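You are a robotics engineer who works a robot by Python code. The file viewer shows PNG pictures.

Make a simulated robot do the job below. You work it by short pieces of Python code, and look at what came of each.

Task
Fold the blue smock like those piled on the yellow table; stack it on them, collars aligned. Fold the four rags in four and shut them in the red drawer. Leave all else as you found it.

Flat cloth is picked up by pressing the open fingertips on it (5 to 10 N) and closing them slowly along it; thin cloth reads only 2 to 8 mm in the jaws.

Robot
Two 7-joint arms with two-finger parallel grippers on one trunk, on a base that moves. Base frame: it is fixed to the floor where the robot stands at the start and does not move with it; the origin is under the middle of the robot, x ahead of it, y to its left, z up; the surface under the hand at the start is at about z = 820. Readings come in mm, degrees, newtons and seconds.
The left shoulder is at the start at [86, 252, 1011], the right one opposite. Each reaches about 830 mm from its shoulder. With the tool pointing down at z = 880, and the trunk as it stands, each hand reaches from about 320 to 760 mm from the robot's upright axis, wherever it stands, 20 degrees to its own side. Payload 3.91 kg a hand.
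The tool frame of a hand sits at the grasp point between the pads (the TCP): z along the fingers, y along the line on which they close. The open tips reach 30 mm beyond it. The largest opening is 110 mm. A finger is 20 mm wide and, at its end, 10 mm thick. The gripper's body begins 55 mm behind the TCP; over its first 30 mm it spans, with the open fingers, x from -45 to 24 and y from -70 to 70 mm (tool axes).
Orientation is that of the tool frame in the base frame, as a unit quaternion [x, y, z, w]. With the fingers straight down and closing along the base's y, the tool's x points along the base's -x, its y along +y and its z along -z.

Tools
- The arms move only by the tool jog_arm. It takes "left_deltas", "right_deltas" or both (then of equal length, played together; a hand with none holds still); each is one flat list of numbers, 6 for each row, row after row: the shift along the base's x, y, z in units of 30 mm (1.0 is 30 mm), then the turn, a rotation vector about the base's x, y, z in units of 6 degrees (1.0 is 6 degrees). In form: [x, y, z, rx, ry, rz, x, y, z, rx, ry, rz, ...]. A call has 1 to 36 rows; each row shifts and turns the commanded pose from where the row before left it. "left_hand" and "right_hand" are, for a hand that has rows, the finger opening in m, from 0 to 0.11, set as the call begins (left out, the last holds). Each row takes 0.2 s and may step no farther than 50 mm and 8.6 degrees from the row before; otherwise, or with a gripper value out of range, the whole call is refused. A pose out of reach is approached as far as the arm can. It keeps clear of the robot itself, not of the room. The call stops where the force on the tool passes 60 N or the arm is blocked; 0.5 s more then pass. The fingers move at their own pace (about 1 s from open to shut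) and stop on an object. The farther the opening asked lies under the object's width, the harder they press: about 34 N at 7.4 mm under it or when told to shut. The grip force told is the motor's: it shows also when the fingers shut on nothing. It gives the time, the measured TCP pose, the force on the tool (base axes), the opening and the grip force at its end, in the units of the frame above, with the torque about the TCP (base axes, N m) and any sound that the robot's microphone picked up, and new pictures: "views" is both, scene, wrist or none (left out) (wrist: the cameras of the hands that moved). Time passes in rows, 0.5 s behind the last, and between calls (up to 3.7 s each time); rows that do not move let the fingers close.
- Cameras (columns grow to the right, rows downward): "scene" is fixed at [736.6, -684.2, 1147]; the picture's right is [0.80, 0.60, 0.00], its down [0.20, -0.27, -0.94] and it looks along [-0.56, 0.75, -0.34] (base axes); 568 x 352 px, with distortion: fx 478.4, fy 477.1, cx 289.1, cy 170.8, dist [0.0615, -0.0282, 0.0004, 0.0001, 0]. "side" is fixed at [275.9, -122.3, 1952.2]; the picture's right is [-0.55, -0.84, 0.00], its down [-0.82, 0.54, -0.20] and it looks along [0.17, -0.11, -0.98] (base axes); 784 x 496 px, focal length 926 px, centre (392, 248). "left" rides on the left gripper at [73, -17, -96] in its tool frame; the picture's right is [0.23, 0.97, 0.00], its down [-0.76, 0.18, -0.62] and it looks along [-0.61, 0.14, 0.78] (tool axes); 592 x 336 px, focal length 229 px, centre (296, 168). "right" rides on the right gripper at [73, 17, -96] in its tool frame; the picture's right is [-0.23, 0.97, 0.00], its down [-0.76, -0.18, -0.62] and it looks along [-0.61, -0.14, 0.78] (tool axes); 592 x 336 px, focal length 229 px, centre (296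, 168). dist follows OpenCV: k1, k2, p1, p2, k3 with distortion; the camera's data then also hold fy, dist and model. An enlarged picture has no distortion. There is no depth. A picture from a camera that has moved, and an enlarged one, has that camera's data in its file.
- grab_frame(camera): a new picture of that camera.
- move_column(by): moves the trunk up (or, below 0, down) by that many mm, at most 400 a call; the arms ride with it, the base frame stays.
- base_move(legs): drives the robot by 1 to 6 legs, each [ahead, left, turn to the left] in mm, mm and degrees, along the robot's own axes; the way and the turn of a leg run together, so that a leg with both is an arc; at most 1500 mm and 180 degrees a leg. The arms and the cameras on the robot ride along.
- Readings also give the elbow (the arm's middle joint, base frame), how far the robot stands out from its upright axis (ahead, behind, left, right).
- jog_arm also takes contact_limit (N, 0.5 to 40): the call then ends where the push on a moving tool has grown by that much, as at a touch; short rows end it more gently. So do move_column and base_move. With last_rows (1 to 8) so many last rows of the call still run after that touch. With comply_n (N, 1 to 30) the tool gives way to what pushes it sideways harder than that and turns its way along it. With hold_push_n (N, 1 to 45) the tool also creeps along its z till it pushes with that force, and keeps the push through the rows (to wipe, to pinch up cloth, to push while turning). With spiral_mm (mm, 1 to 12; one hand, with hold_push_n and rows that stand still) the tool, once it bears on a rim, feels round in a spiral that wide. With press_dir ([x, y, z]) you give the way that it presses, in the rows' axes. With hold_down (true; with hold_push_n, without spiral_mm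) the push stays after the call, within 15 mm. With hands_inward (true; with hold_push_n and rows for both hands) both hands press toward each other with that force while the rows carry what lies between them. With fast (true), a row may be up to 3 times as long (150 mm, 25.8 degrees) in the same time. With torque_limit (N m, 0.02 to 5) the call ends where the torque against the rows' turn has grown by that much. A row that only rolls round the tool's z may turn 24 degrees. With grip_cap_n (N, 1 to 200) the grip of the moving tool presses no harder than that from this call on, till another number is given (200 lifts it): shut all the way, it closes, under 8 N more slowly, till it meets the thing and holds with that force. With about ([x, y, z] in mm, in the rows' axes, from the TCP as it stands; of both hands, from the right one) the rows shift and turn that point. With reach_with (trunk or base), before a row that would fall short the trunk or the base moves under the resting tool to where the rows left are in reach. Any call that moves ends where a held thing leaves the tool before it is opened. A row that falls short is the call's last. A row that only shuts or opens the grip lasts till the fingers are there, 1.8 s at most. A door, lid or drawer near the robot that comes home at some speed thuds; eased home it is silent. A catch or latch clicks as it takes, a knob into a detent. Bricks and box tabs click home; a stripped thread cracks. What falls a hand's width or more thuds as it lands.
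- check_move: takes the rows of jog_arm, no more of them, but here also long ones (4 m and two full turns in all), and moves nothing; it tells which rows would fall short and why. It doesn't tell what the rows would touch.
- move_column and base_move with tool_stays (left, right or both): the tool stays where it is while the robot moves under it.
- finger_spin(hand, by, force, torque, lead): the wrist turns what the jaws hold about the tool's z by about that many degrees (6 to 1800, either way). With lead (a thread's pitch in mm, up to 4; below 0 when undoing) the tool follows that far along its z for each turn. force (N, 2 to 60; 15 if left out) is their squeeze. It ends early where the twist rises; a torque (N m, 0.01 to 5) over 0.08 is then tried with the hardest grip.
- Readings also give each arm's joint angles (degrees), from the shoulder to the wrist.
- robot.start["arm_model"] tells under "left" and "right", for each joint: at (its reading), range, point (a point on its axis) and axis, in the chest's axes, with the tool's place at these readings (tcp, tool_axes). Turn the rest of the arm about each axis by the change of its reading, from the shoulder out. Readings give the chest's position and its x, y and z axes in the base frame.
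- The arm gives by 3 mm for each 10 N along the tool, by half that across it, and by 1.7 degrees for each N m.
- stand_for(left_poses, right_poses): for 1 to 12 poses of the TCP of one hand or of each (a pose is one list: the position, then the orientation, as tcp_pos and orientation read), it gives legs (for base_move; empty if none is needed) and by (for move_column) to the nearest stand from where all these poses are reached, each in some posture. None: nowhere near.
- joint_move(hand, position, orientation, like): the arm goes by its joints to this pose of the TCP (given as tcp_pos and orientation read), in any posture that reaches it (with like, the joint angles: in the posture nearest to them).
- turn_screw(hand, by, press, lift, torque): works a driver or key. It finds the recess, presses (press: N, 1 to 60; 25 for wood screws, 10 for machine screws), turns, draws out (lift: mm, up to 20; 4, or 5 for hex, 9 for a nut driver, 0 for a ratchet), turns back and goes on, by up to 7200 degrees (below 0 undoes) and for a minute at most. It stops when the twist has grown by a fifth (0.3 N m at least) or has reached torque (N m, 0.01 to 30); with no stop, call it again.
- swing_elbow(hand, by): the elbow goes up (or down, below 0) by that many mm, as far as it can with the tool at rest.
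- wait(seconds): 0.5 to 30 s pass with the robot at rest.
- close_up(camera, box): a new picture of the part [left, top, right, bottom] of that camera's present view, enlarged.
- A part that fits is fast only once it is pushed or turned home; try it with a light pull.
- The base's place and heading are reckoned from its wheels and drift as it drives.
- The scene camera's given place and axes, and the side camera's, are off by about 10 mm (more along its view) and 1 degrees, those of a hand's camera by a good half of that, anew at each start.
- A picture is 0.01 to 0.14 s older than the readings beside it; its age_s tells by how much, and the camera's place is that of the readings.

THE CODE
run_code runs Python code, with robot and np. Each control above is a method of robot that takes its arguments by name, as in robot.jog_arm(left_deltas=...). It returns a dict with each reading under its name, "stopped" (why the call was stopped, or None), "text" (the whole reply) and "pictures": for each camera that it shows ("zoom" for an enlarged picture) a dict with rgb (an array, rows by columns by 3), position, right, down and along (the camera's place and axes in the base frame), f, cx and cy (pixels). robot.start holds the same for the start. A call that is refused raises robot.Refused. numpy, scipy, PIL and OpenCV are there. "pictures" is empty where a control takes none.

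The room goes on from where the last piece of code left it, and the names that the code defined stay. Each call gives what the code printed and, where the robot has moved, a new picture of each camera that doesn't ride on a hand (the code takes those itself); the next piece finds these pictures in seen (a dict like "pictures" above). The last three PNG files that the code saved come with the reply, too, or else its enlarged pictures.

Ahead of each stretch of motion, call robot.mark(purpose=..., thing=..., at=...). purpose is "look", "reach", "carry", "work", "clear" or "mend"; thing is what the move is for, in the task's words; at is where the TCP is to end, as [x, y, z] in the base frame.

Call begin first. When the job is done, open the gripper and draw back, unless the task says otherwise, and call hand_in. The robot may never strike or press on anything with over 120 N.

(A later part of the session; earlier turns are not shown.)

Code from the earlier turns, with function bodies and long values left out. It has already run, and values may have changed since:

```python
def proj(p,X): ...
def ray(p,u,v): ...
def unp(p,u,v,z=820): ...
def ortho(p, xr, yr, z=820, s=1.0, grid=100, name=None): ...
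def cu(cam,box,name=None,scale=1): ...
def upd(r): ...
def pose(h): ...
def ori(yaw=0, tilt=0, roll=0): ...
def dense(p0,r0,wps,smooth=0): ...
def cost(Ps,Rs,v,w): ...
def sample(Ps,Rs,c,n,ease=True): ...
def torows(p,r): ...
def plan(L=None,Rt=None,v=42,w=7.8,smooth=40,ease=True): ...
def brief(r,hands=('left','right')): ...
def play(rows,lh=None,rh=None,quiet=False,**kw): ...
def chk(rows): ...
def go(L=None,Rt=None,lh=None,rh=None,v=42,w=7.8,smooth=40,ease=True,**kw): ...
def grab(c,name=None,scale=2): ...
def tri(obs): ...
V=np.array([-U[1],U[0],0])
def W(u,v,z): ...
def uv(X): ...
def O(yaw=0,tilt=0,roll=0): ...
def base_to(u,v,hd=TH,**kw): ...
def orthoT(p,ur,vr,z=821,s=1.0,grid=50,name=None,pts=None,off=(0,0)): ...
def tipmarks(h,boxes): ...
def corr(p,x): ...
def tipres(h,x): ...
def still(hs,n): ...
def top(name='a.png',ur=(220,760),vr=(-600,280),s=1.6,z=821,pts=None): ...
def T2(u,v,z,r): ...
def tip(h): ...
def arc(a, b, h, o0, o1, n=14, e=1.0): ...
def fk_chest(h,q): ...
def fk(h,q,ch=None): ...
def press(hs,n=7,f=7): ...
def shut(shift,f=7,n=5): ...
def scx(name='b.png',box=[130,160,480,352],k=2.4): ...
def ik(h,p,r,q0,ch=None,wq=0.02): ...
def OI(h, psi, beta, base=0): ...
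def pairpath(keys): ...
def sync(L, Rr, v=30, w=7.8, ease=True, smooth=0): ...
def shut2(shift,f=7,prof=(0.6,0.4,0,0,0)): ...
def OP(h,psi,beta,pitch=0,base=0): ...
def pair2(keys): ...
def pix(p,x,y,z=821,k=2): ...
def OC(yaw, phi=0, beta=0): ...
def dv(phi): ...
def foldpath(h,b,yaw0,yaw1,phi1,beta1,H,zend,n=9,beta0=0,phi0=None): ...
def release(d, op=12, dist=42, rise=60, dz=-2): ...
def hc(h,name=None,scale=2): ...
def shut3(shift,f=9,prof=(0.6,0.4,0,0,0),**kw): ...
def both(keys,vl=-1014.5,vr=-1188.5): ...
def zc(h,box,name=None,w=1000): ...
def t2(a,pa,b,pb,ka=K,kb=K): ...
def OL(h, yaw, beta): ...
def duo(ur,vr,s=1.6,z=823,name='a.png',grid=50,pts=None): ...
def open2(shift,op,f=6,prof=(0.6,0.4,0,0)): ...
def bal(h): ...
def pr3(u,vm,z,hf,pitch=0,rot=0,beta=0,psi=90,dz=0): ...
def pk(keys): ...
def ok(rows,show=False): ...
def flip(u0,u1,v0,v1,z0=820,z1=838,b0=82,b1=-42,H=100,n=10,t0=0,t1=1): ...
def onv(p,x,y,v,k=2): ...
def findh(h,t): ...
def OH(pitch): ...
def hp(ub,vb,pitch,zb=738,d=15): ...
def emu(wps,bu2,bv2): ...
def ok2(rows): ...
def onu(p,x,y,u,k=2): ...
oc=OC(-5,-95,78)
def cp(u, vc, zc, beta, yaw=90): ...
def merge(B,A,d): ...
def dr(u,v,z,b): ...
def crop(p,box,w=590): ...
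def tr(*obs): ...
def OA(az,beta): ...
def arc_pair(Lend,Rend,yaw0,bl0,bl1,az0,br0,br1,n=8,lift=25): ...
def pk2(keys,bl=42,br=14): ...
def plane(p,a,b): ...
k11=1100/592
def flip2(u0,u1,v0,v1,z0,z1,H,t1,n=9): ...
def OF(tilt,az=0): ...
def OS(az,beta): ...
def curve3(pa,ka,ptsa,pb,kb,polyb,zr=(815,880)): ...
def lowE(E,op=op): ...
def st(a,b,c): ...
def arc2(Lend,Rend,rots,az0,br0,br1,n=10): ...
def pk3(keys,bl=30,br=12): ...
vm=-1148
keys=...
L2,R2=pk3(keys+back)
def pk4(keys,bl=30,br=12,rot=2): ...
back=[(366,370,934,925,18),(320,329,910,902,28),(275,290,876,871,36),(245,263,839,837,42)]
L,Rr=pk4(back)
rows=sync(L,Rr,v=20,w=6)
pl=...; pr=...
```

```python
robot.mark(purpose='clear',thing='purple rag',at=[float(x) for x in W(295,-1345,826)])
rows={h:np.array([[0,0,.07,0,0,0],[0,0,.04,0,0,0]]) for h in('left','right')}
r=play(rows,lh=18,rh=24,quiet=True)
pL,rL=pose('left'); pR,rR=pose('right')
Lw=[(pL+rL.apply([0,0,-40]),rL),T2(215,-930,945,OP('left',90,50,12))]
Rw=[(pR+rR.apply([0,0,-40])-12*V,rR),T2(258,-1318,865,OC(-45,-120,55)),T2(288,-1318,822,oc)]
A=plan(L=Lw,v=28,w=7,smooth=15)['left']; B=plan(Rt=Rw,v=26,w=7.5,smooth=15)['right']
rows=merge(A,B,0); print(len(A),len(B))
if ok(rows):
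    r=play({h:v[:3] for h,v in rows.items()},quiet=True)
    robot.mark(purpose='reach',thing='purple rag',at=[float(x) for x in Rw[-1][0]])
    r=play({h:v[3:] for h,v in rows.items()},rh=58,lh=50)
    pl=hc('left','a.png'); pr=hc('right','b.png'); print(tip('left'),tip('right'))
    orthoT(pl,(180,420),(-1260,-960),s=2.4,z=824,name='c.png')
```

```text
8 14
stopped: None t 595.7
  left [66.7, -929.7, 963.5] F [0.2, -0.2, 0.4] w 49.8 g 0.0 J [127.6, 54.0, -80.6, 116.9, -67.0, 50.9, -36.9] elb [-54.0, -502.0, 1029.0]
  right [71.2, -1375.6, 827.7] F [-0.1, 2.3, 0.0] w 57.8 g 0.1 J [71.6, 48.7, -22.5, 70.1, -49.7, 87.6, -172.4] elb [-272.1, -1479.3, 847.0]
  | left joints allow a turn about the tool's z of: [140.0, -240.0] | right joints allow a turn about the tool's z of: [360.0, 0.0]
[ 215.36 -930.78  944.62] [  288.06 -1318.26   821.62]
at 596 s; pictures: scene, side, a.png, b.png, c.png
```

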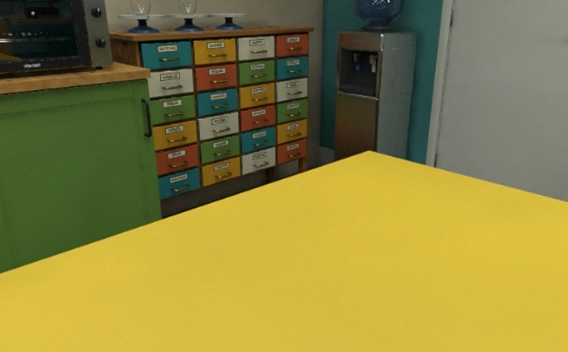

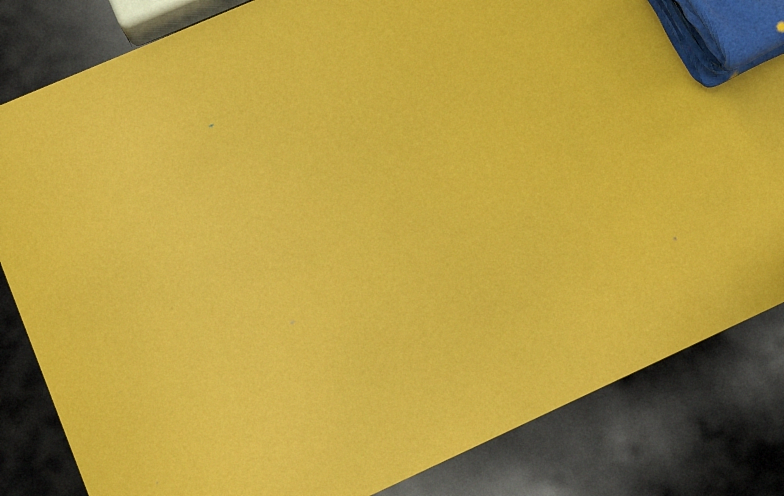

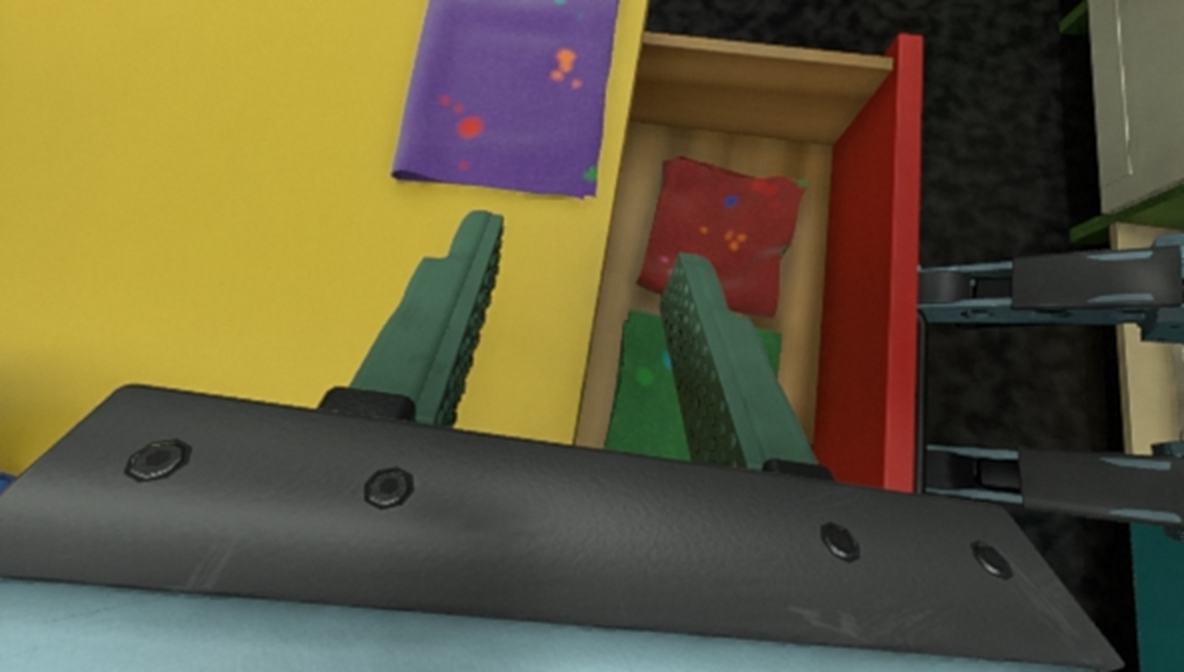

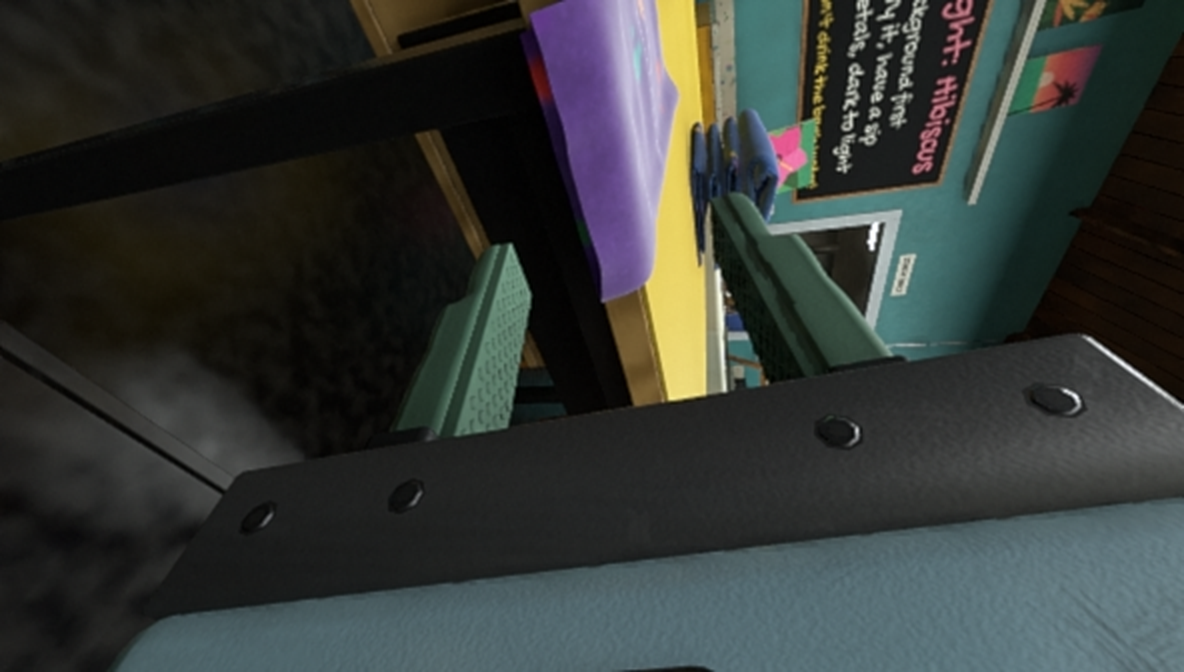

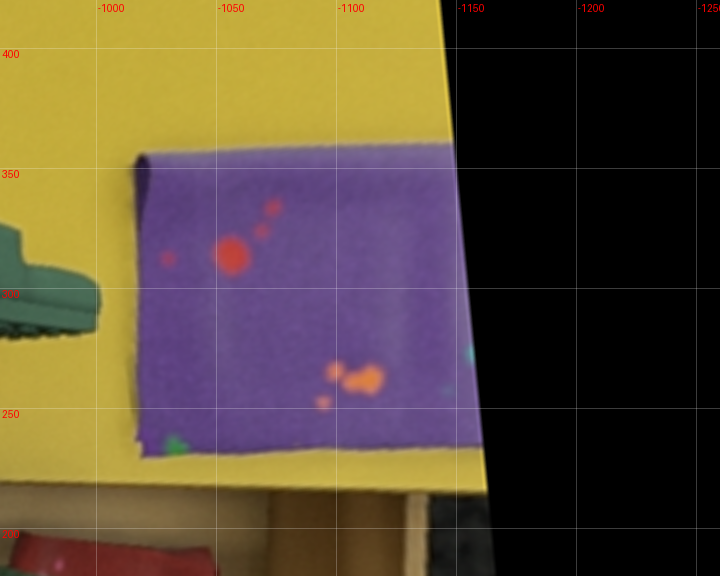

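```python
for xy in [(604,302),(570,195),(521,32)]: print([tuple(onv(pr,*xy,v)) for v in(-1252,-1260)])
print('table edge',onv(pr,644,290,-1241),onv(pr,665,400,-1241))
Rw=[T2(289,-1290,813,oc),T2(290,-1246,813,oc)]
rows=plan(Rt=Rw,v=22,smooth=15); pp=pr
if ok(rows):
    robot.mark(purpose='reach',thing='purple rag',at=[float(x) for x in Rw[-1][0]])
    r=play(rows); pr=hc('right','a.png')
```

```text
[(np.float64(365.3), np.float64(-1252.0), np.float64(788.8)), (np.float64(358.5), np.float64(-1260.0), np.float64(791.7))]
[(np.float64(301.9), np.float64(-1252.0), np.float64(788.5)), (np.float64(297.9), np.float64(-1260.0), np.float64(791.5))]
[(np.float64(239.0), np.float64(-1252.0), np.float64(789.3)), (np.float64(237.7), np.float64(-1260.0), np.float64(792.2))]
table edge [  368.4 -1241.    808.8] [  467.3 -1241.    806. ]
stopped: None t 597.1
  right [84.5, -1304.0, 820.0] F [-0.1, 2.2, -0.2] w 57.8 g 0.0 J [69.7, 45.0, -24.8, 79.5, -53.6, 78.1, -167.5] elb [-267.1, -1462.9, 829.2]
  | right joints allow a turn about the tool's z of: [360.0, -10.0]
at 597 s; pictures: scene, side, a.png
```

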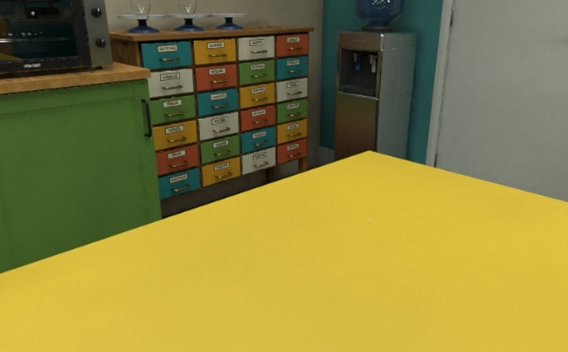

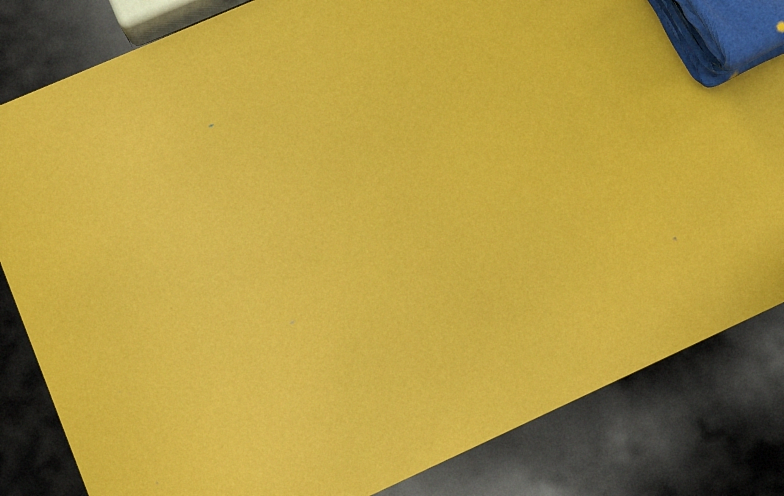

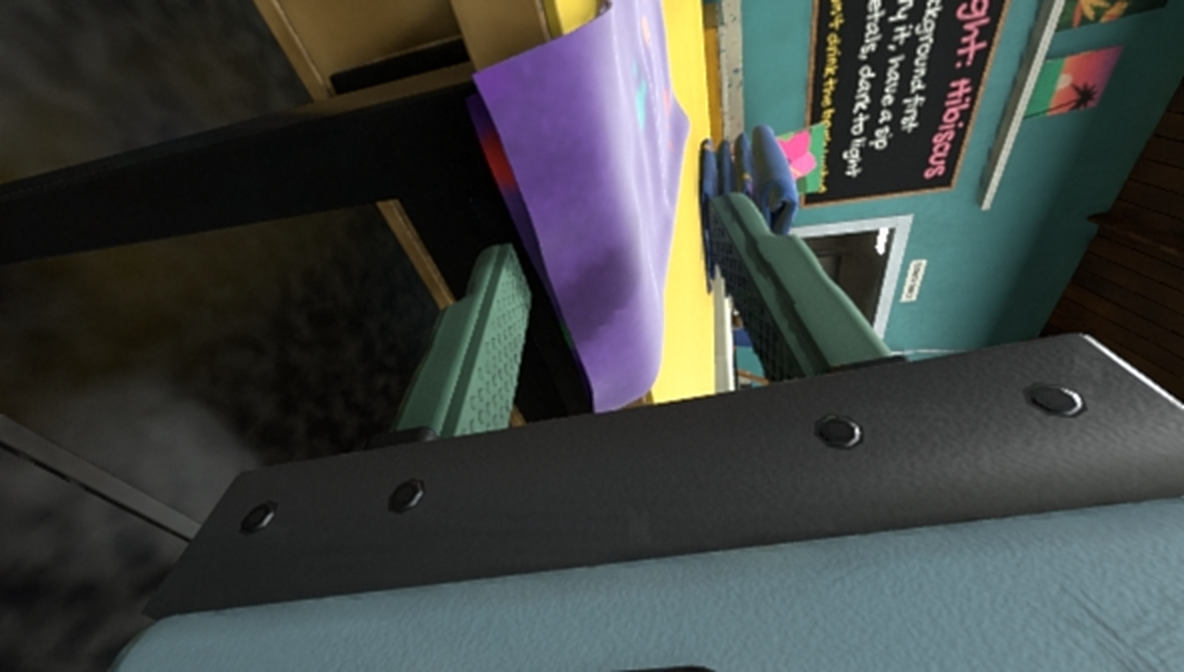

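```python
p0,r0=pose('right')
for a_,b_ in [((531,12),(473,74)),((521,32),(467,98)),((540,78),(498,162)),((604,302),(594,412)),((582,238),(565,333))]:
    X,e=tr((pp,*a_),(pr,*b_)); print(X,e,(r0.inv().apply(W(*X)-p0)-[0,0,30]).round(1))
za=zc('right',[220,60,330,200],'a.png',w=1100)
```

```text
[  233.6 -1258.3   797. ] [0.1, 0.1] [ 55.  -20.1 -13.7]
[  239.7 -1249.3   788.4] [0.4, 0.4] [ 49.7 -26.5  -2.6]
[  254.  -1254.6   792.3] [0.5, 0.5] [ 35.  -23.5  -7.4]
[  365.2 -1252.1   788.5] [0.3, 0.3] [-75.5 -24.6   5.2]
[  335.2 -1234.5   780.9] [0.4, 0.4] [-44.1 -28.9  21.4]
at 597 s; pictures: a.png
```

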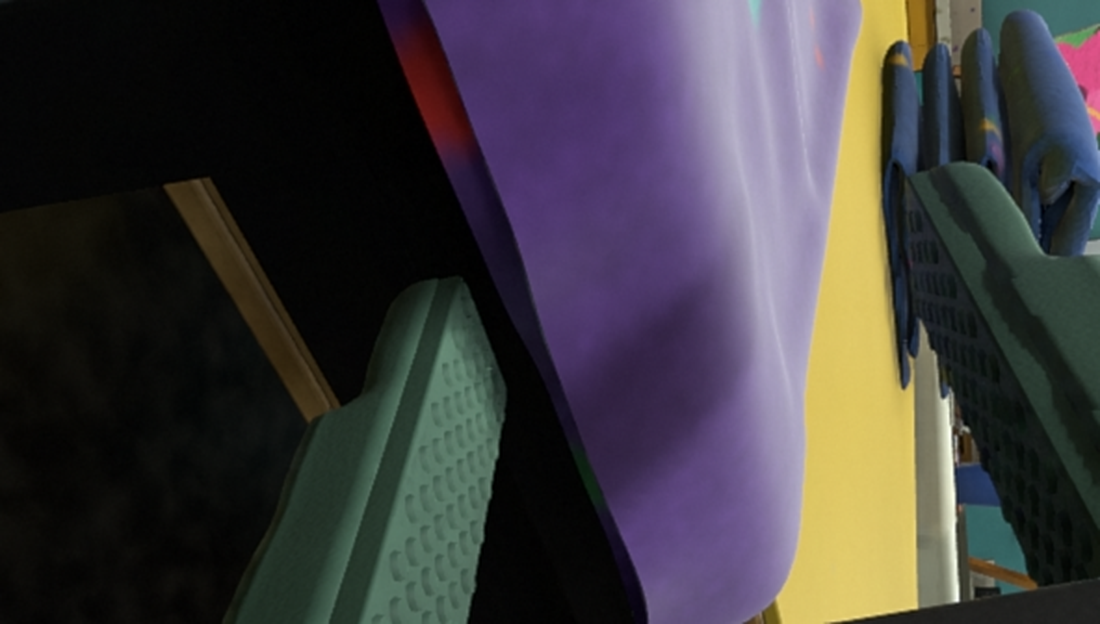

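```python
def rr_(dv_,dz): return np.r_[W(0,dv_,dz)/30,0,0,0]
r=play({'right':np.array([rr_(2,-4),rr_(6,0)])},quiet=True); print(tip('right'),r['right_contact_force'])
r=play({'right':np.array([rr_(-3,3),rr_(-3,2)])},rh=40,quiet=True); print(tip('right'),r['right_contact_force'])
za=zc('right',[220,60,350,200],'a.png',w=1100)
```

```text
[  290.11 -1237.99   809.11] [-0.1, 2.2, 0.1]
[  290.21 -1243.75   814.71] [-0.4, 2.3, -0.2]
at 599 s; pictures: scene, side, a.png
```

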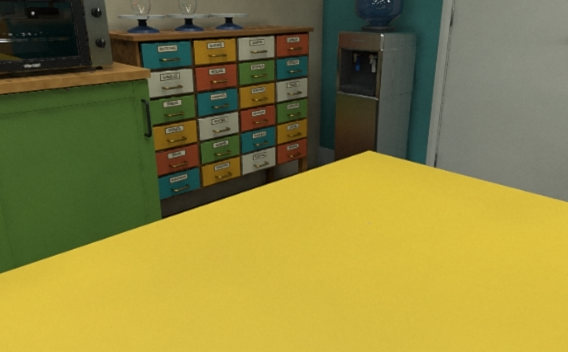

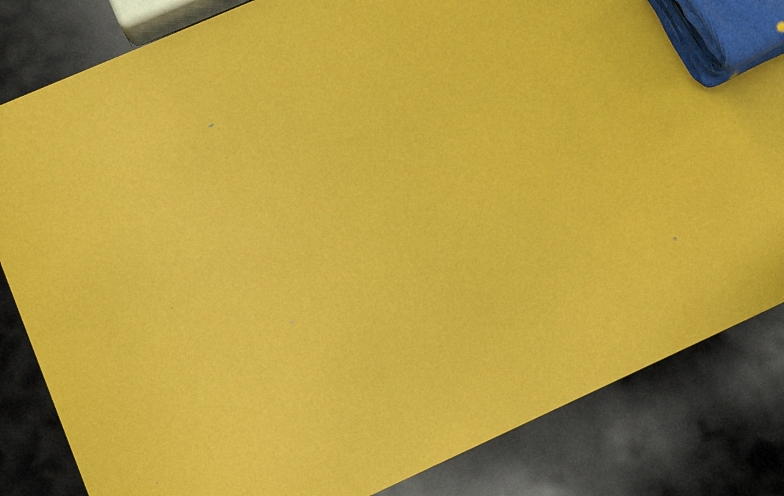

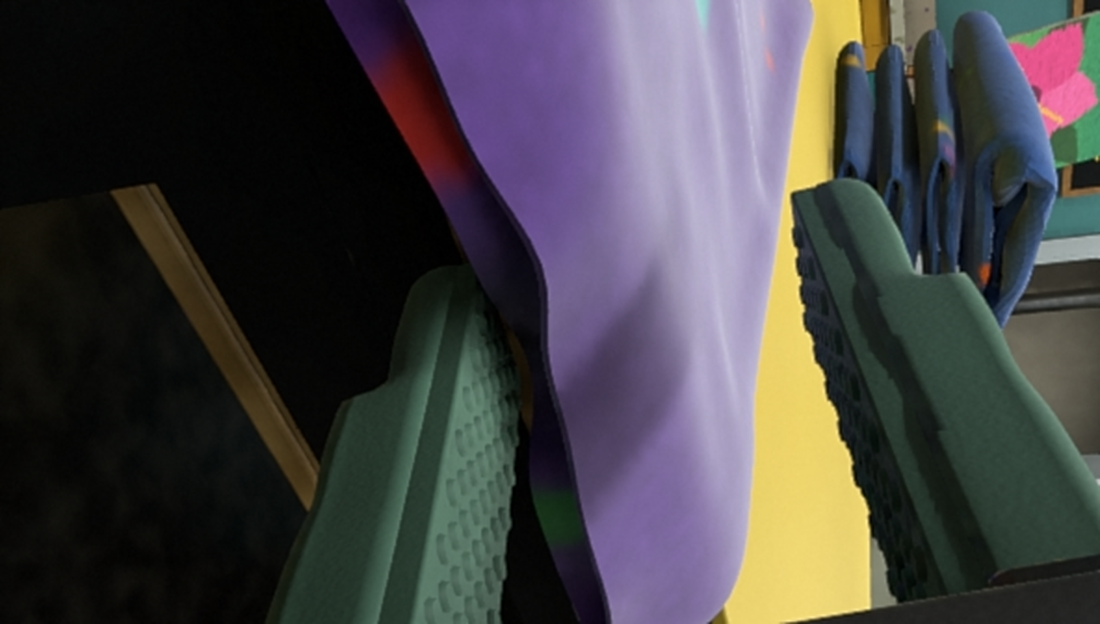

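```python
r=play({'right':np.array([rr_(0,0),rr_(-1,0)])},rh=20,quiet=True); print(tip('right'),r['right_contact_force'])
za=zc('right',[220,60,350,200],'a.png',w=1100)
```

```text
[  290.32 -1245.05   814.51] [0.0, 2.3, -0.3]
at 600 s; pictures: scene, side, a.png
```

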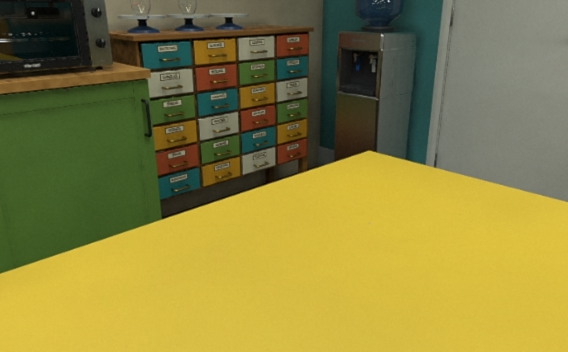

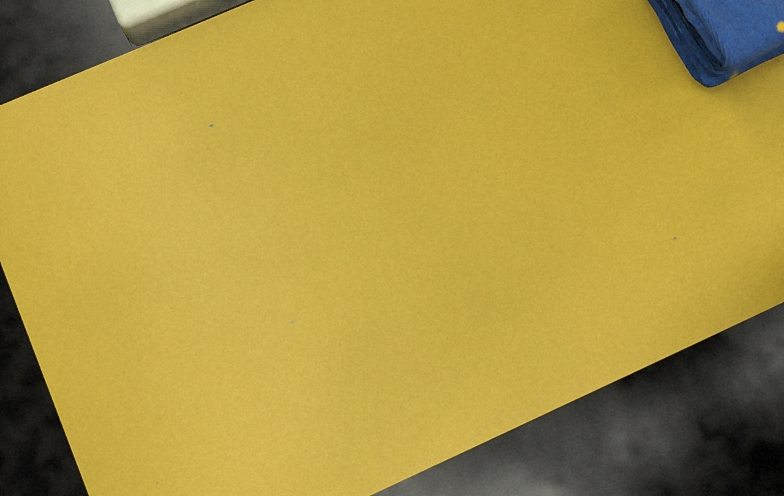

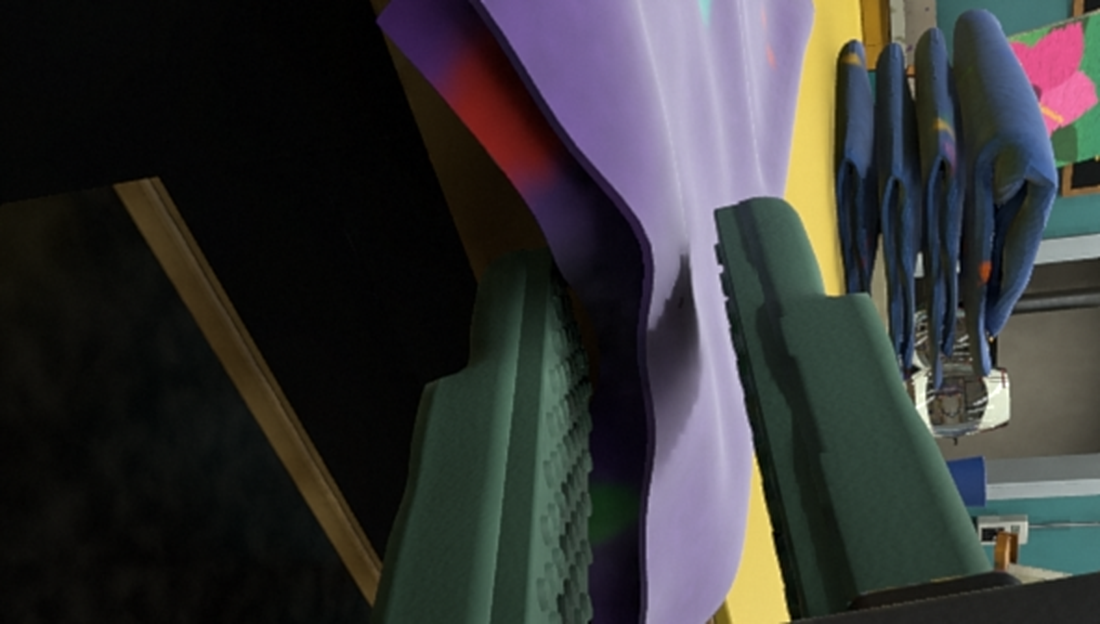

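```python
r=play({'right':np.array([rr_(-4,1),rr_(-4,1)])},quiet=True); za=zc('right',[220,60,350,200],'a.png',w=1100)
r=play({'right':np.array([rr_(4,1),rr_(4,0)])},quiet=True); print(tip('right'),r['right_contact_force'])
za=zc('right',[220,60,350,200],'b.png',w=1100)
```

```text
[  289.82 -1245.13   817.61] [0.0, 2.1, -0.1]
at 602 s; pictures: scene, side, a.png, b.png
```

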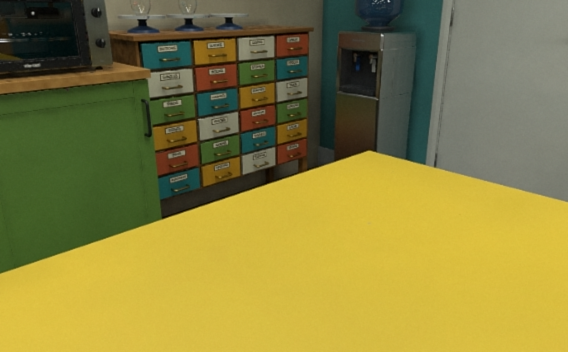

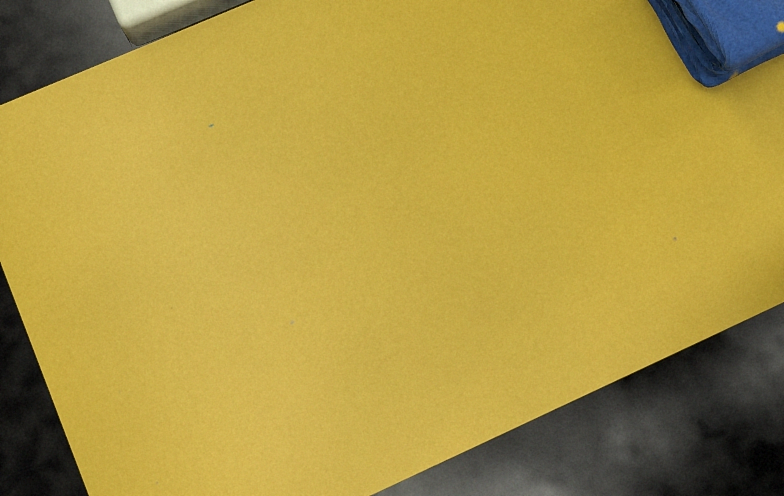

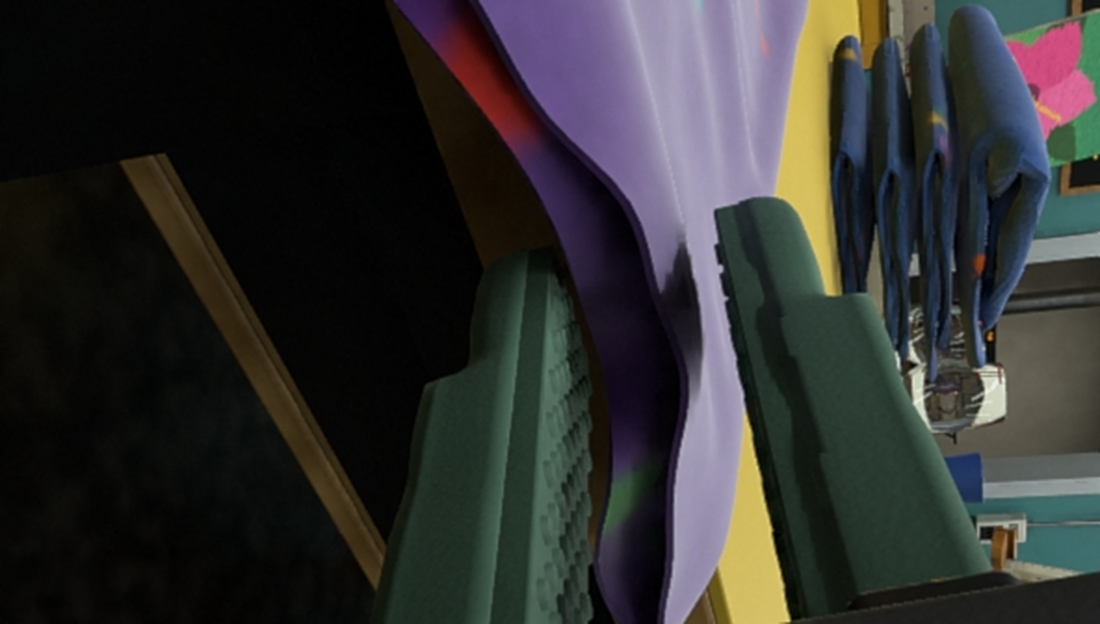

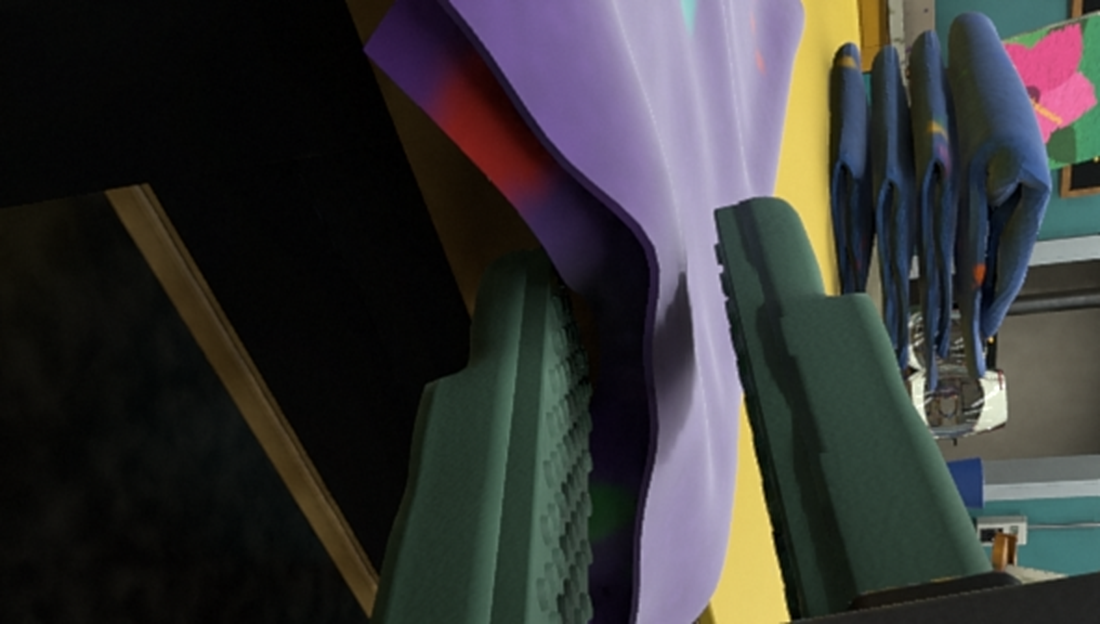

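```python
r=play({'right':np.array([rr_(-1,-1),rr_(0,0)])},rh=0); print(tip('right'))
za=zc('right',[220,20,380,200],'a.png',w=1100)
p0,r0=pose('right')
for d_ in (0,10,20): print(d_,(proj(za,p0+r0.apply([10,0,30-d_]))*k11).round())
```

```text
stopped: None t 602.0
  right [84.5, -1304.9, 823.0] F [-0.2, 2.2, 0.0] w 3.2 g 34.1 J [69.7, 45.1, -24.5, 79.7, -53.6, 78.3, -167.1] elb [-267.0, -1464.3, 829.0]
  | right joints allow a turn about the tool's z of: [360.0, -10.0]
[  290.13 -1246.39   816.71]
0 [564. 310.]
10 [566. 338.]
20 [568. 369.]
at 602 s; pictures: scene, side, a.png
```

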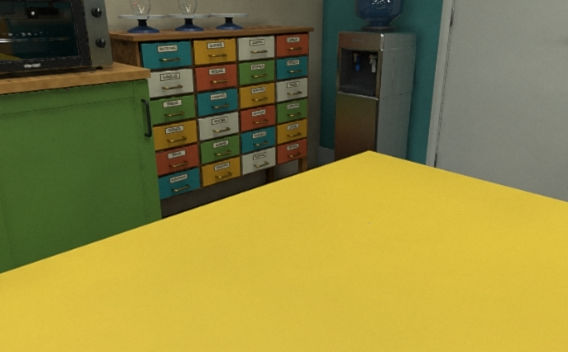

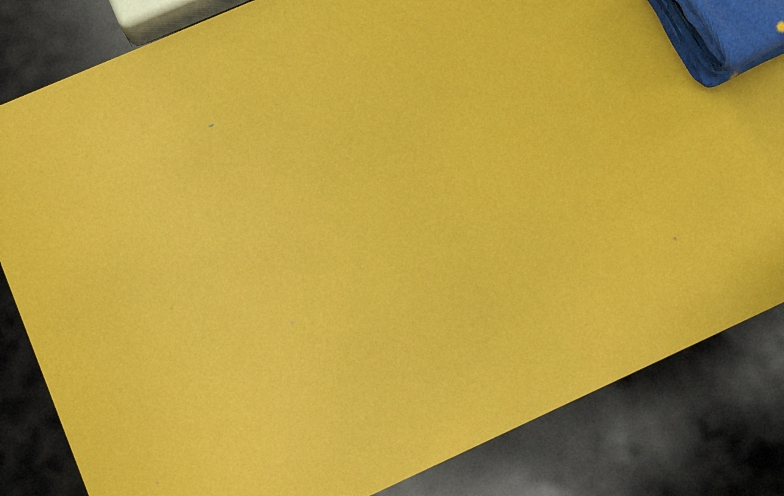

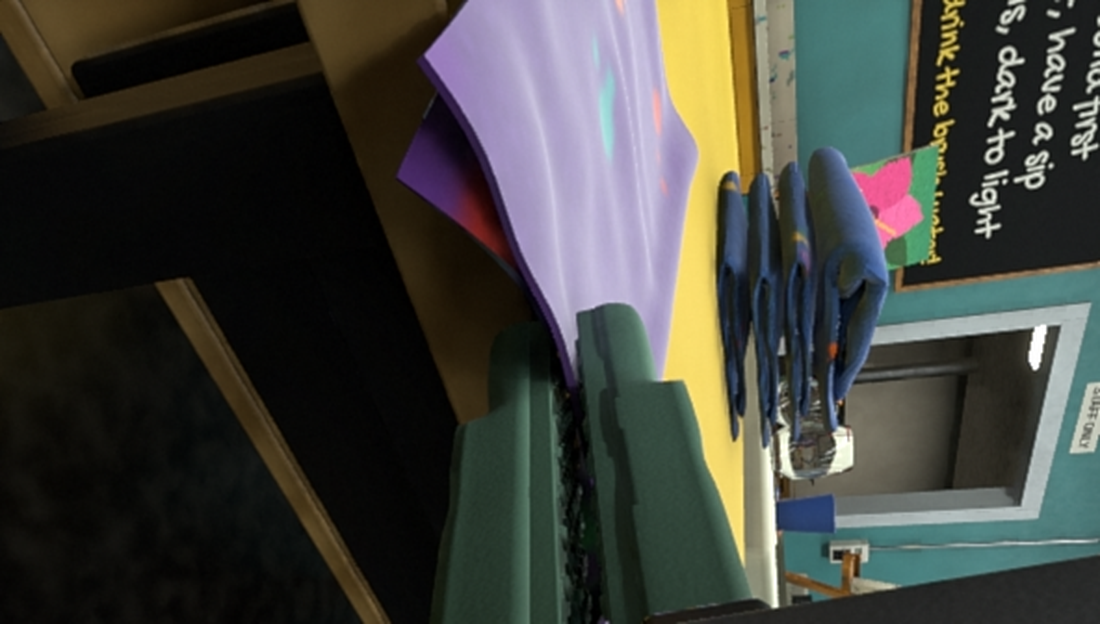

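```python
fl=[T2(290,-1249,829,OC(-3,-93,77))]+flip2(290,287,-1246,-1048,822,838,92,0.8)
B=plan(Rt=fl,v=30,w=7,smooth=10)['right']; A=plan(L=[T2(200,-790,965,OP('left',90,66,10))],v=26,w=6)['left']
rows=merge(A,B,0); print(len(A),len(B))
if ok(rows):
    robot.mark(purpose='work',thing='purple rag',at=[float(x) for x in fl[-1][0]])
    r=play(rows)
    pl=hc('left'); pr=hc('right','b.png'); zb=zc('left',[190,0,330,80],'a.png'); print(tip('left'),tip('right'))
    duo((180,420),(-1260,-960),s=2,z=824,name='c.png')
```

```text
7 17
stopped: None t 606.0
  left [75.8, -783.9, 977.2] F [0.1, -0.1, 0.2] w 49.8 g 0.1 J [114.5, 75.4, -71.0, 110.3, -33.9, 59.5, -73.2] elb [-150.8, -422.9, 1004.1]
  right [118.7, -1085.5, 917.3] F [-0.3, -0.1, -0.2] w 3.2 g 34.3 J [142.5, -0.1, -104.5, 66.8, -80.4, 107.6, -118.2] elb [-70.0, -1235.0, 1108.1]
  | left joints allow a turn about the tool's z of: [100.0, -250.0] | right joints allow a turn about the tool's z of: [300.0, -50.0]
[ 199.74 -789.77  965.13] [  287.27 -1066.91   890.43]
at 606 s; pictures: scene, side, b.png, a.png, c.png
```

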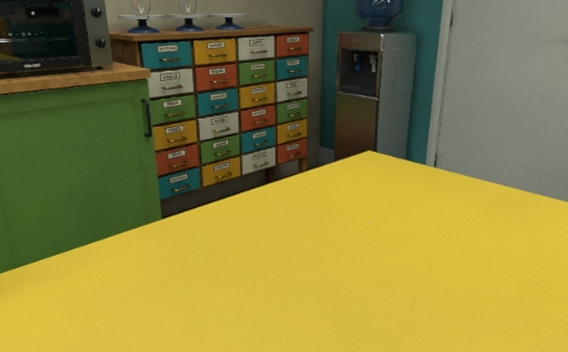

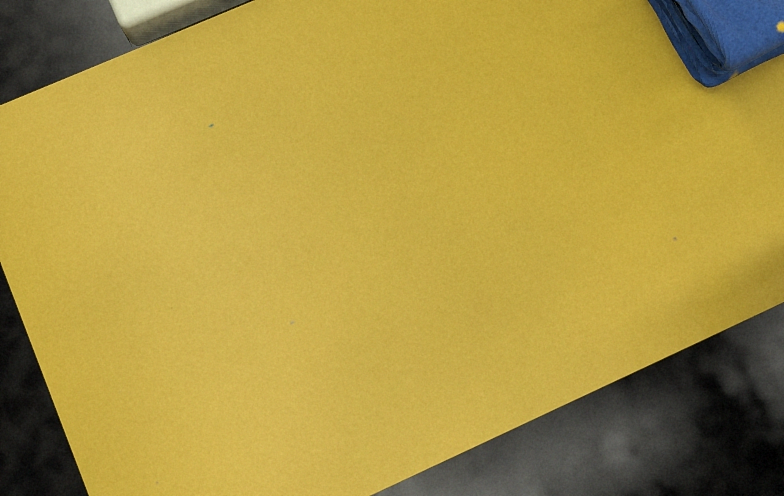

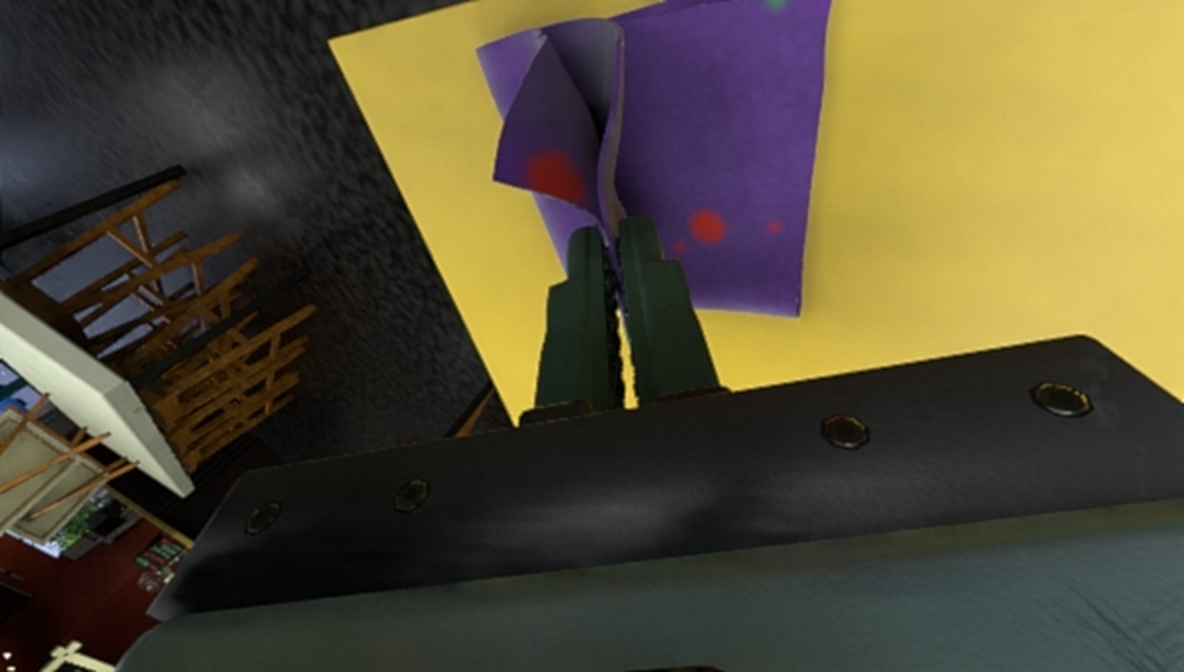

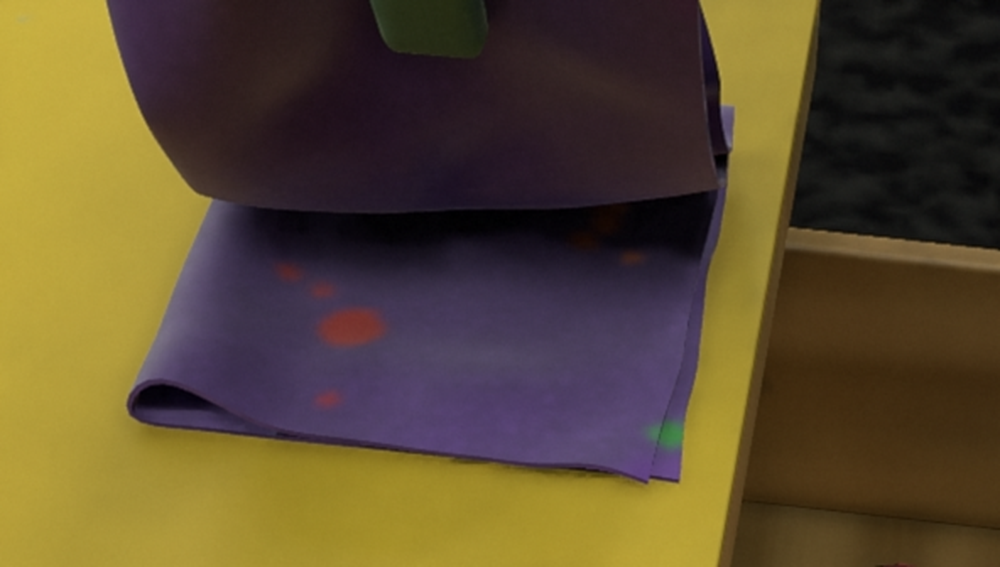

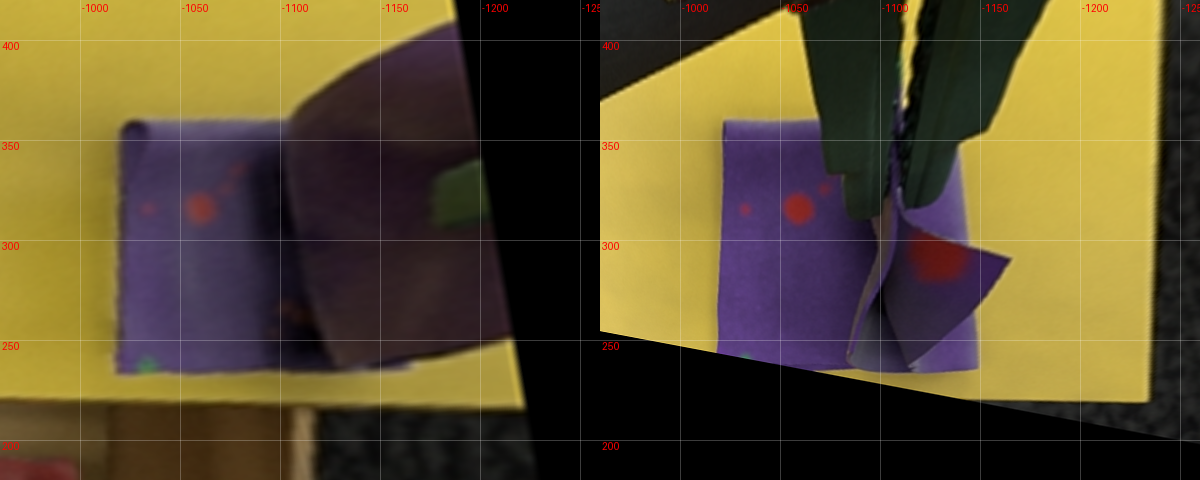

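```python
Rw=[dr(288,-1053,866,-29),dr(288,-1048,839,-33)]
rows=plan(Rt=Rw,v=16,w=6,smooth=15)
if ok(rows):
    robot.mark(purpose='work',thing='purple rag',at=[float(x) for x in Rw[-1][0]])
    r=play(rows)
    zb=zc('left',[190,0,330,80],'a.png'); pr=hc('right'); za=zc('right',[160,0,390,160],'b.png',w=1100); print(tip('right'))
```

```text
stopped: None t 607.6
  right [122.7, -1063.3, 864.0] F [-0.6, -0.1, 0.2] w 3.2 g 33.5 J [140.5, -9.7, -115.7, 58.9, -77.0, 104.4, -118.7] elb [-66.1, -1182.0, 1088.0]
  | right joints allow a turn about the tool's z of: [30.0, -50.0]
[  287.44 -1047.4    838.87]
at 608 s; pictures: scene, side, a.png, b.png
```

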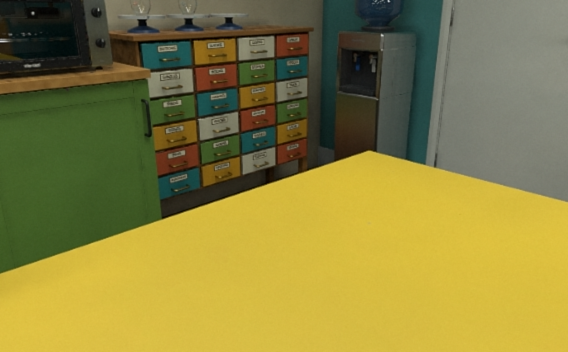

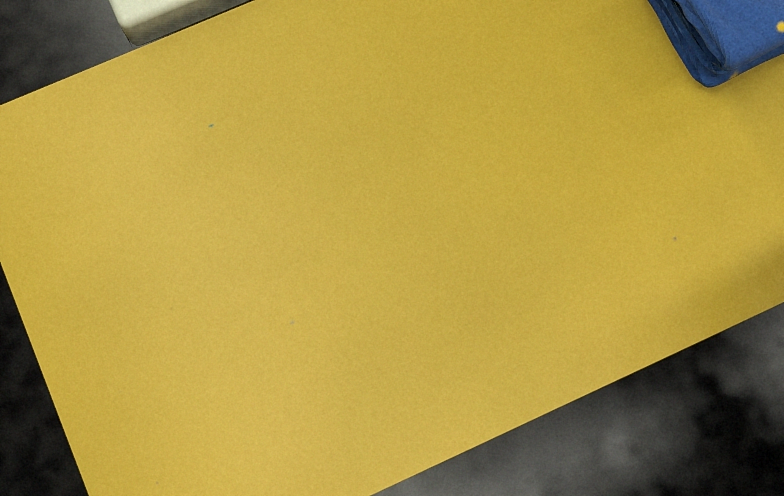

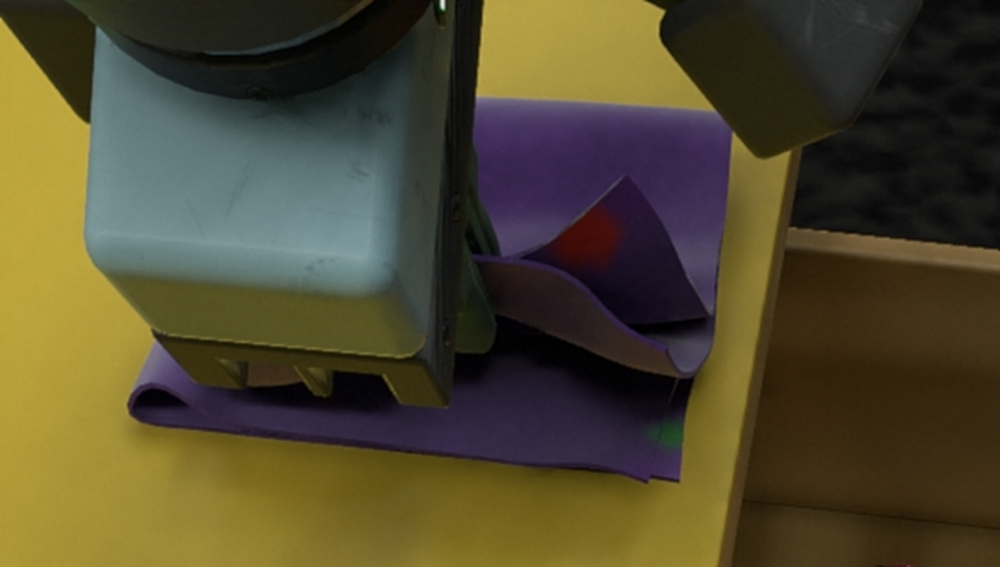

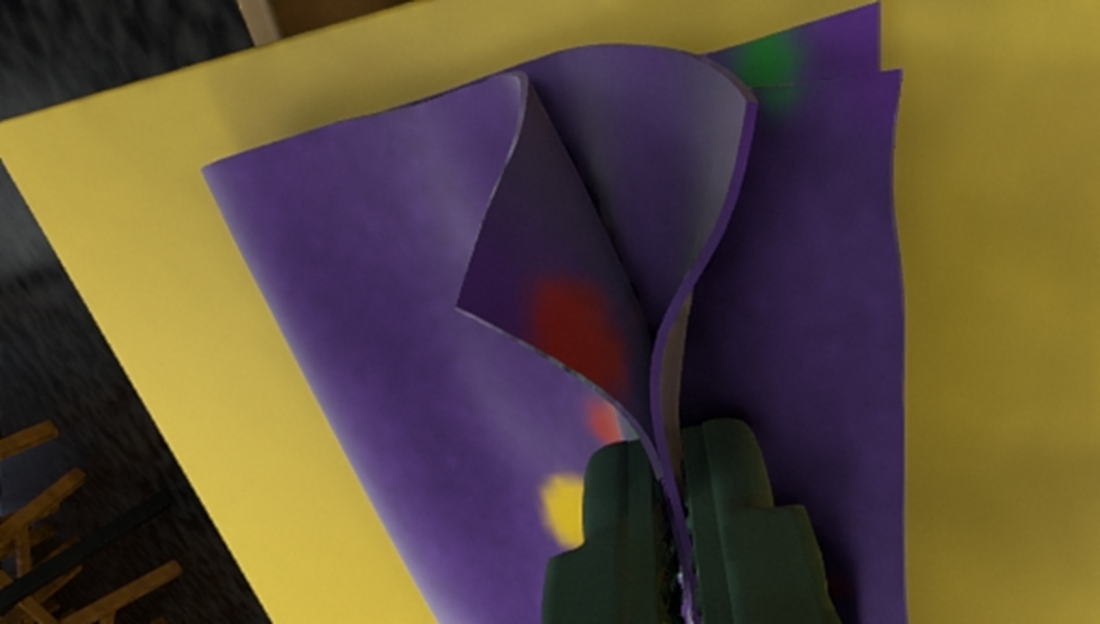

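```python
robot.mark(purpose='clear',thing='purple rag',at=[float(x) for x in dr(288,-1018,866,-22)[0]])
r=play({'right':np.array([rr_(3,2),rr_(1,1),np.zeros(6)])},rh=34)
zb=zc('left',[190,0,330,80],'a.png'); pr=hc('right'); za=zc('right',[160,0,390,160],'b.png',w=1100)
```

```text
stopped: None t 608.7
  right [123.6, -1059.6, 866.9] F [-0.3, 0.1, 0.0] w 34.2 g 0.1 J [140.5, -10.4, -115.5, 57.7, -77.0, 104.9, -119.2] elb [-65.9, -1178.0, 1087.9]
  | right joints allow a turn about the tool's z of: [30.0, -50.0]
at 609 s; pictures: scene, side, a.png, b.png
```

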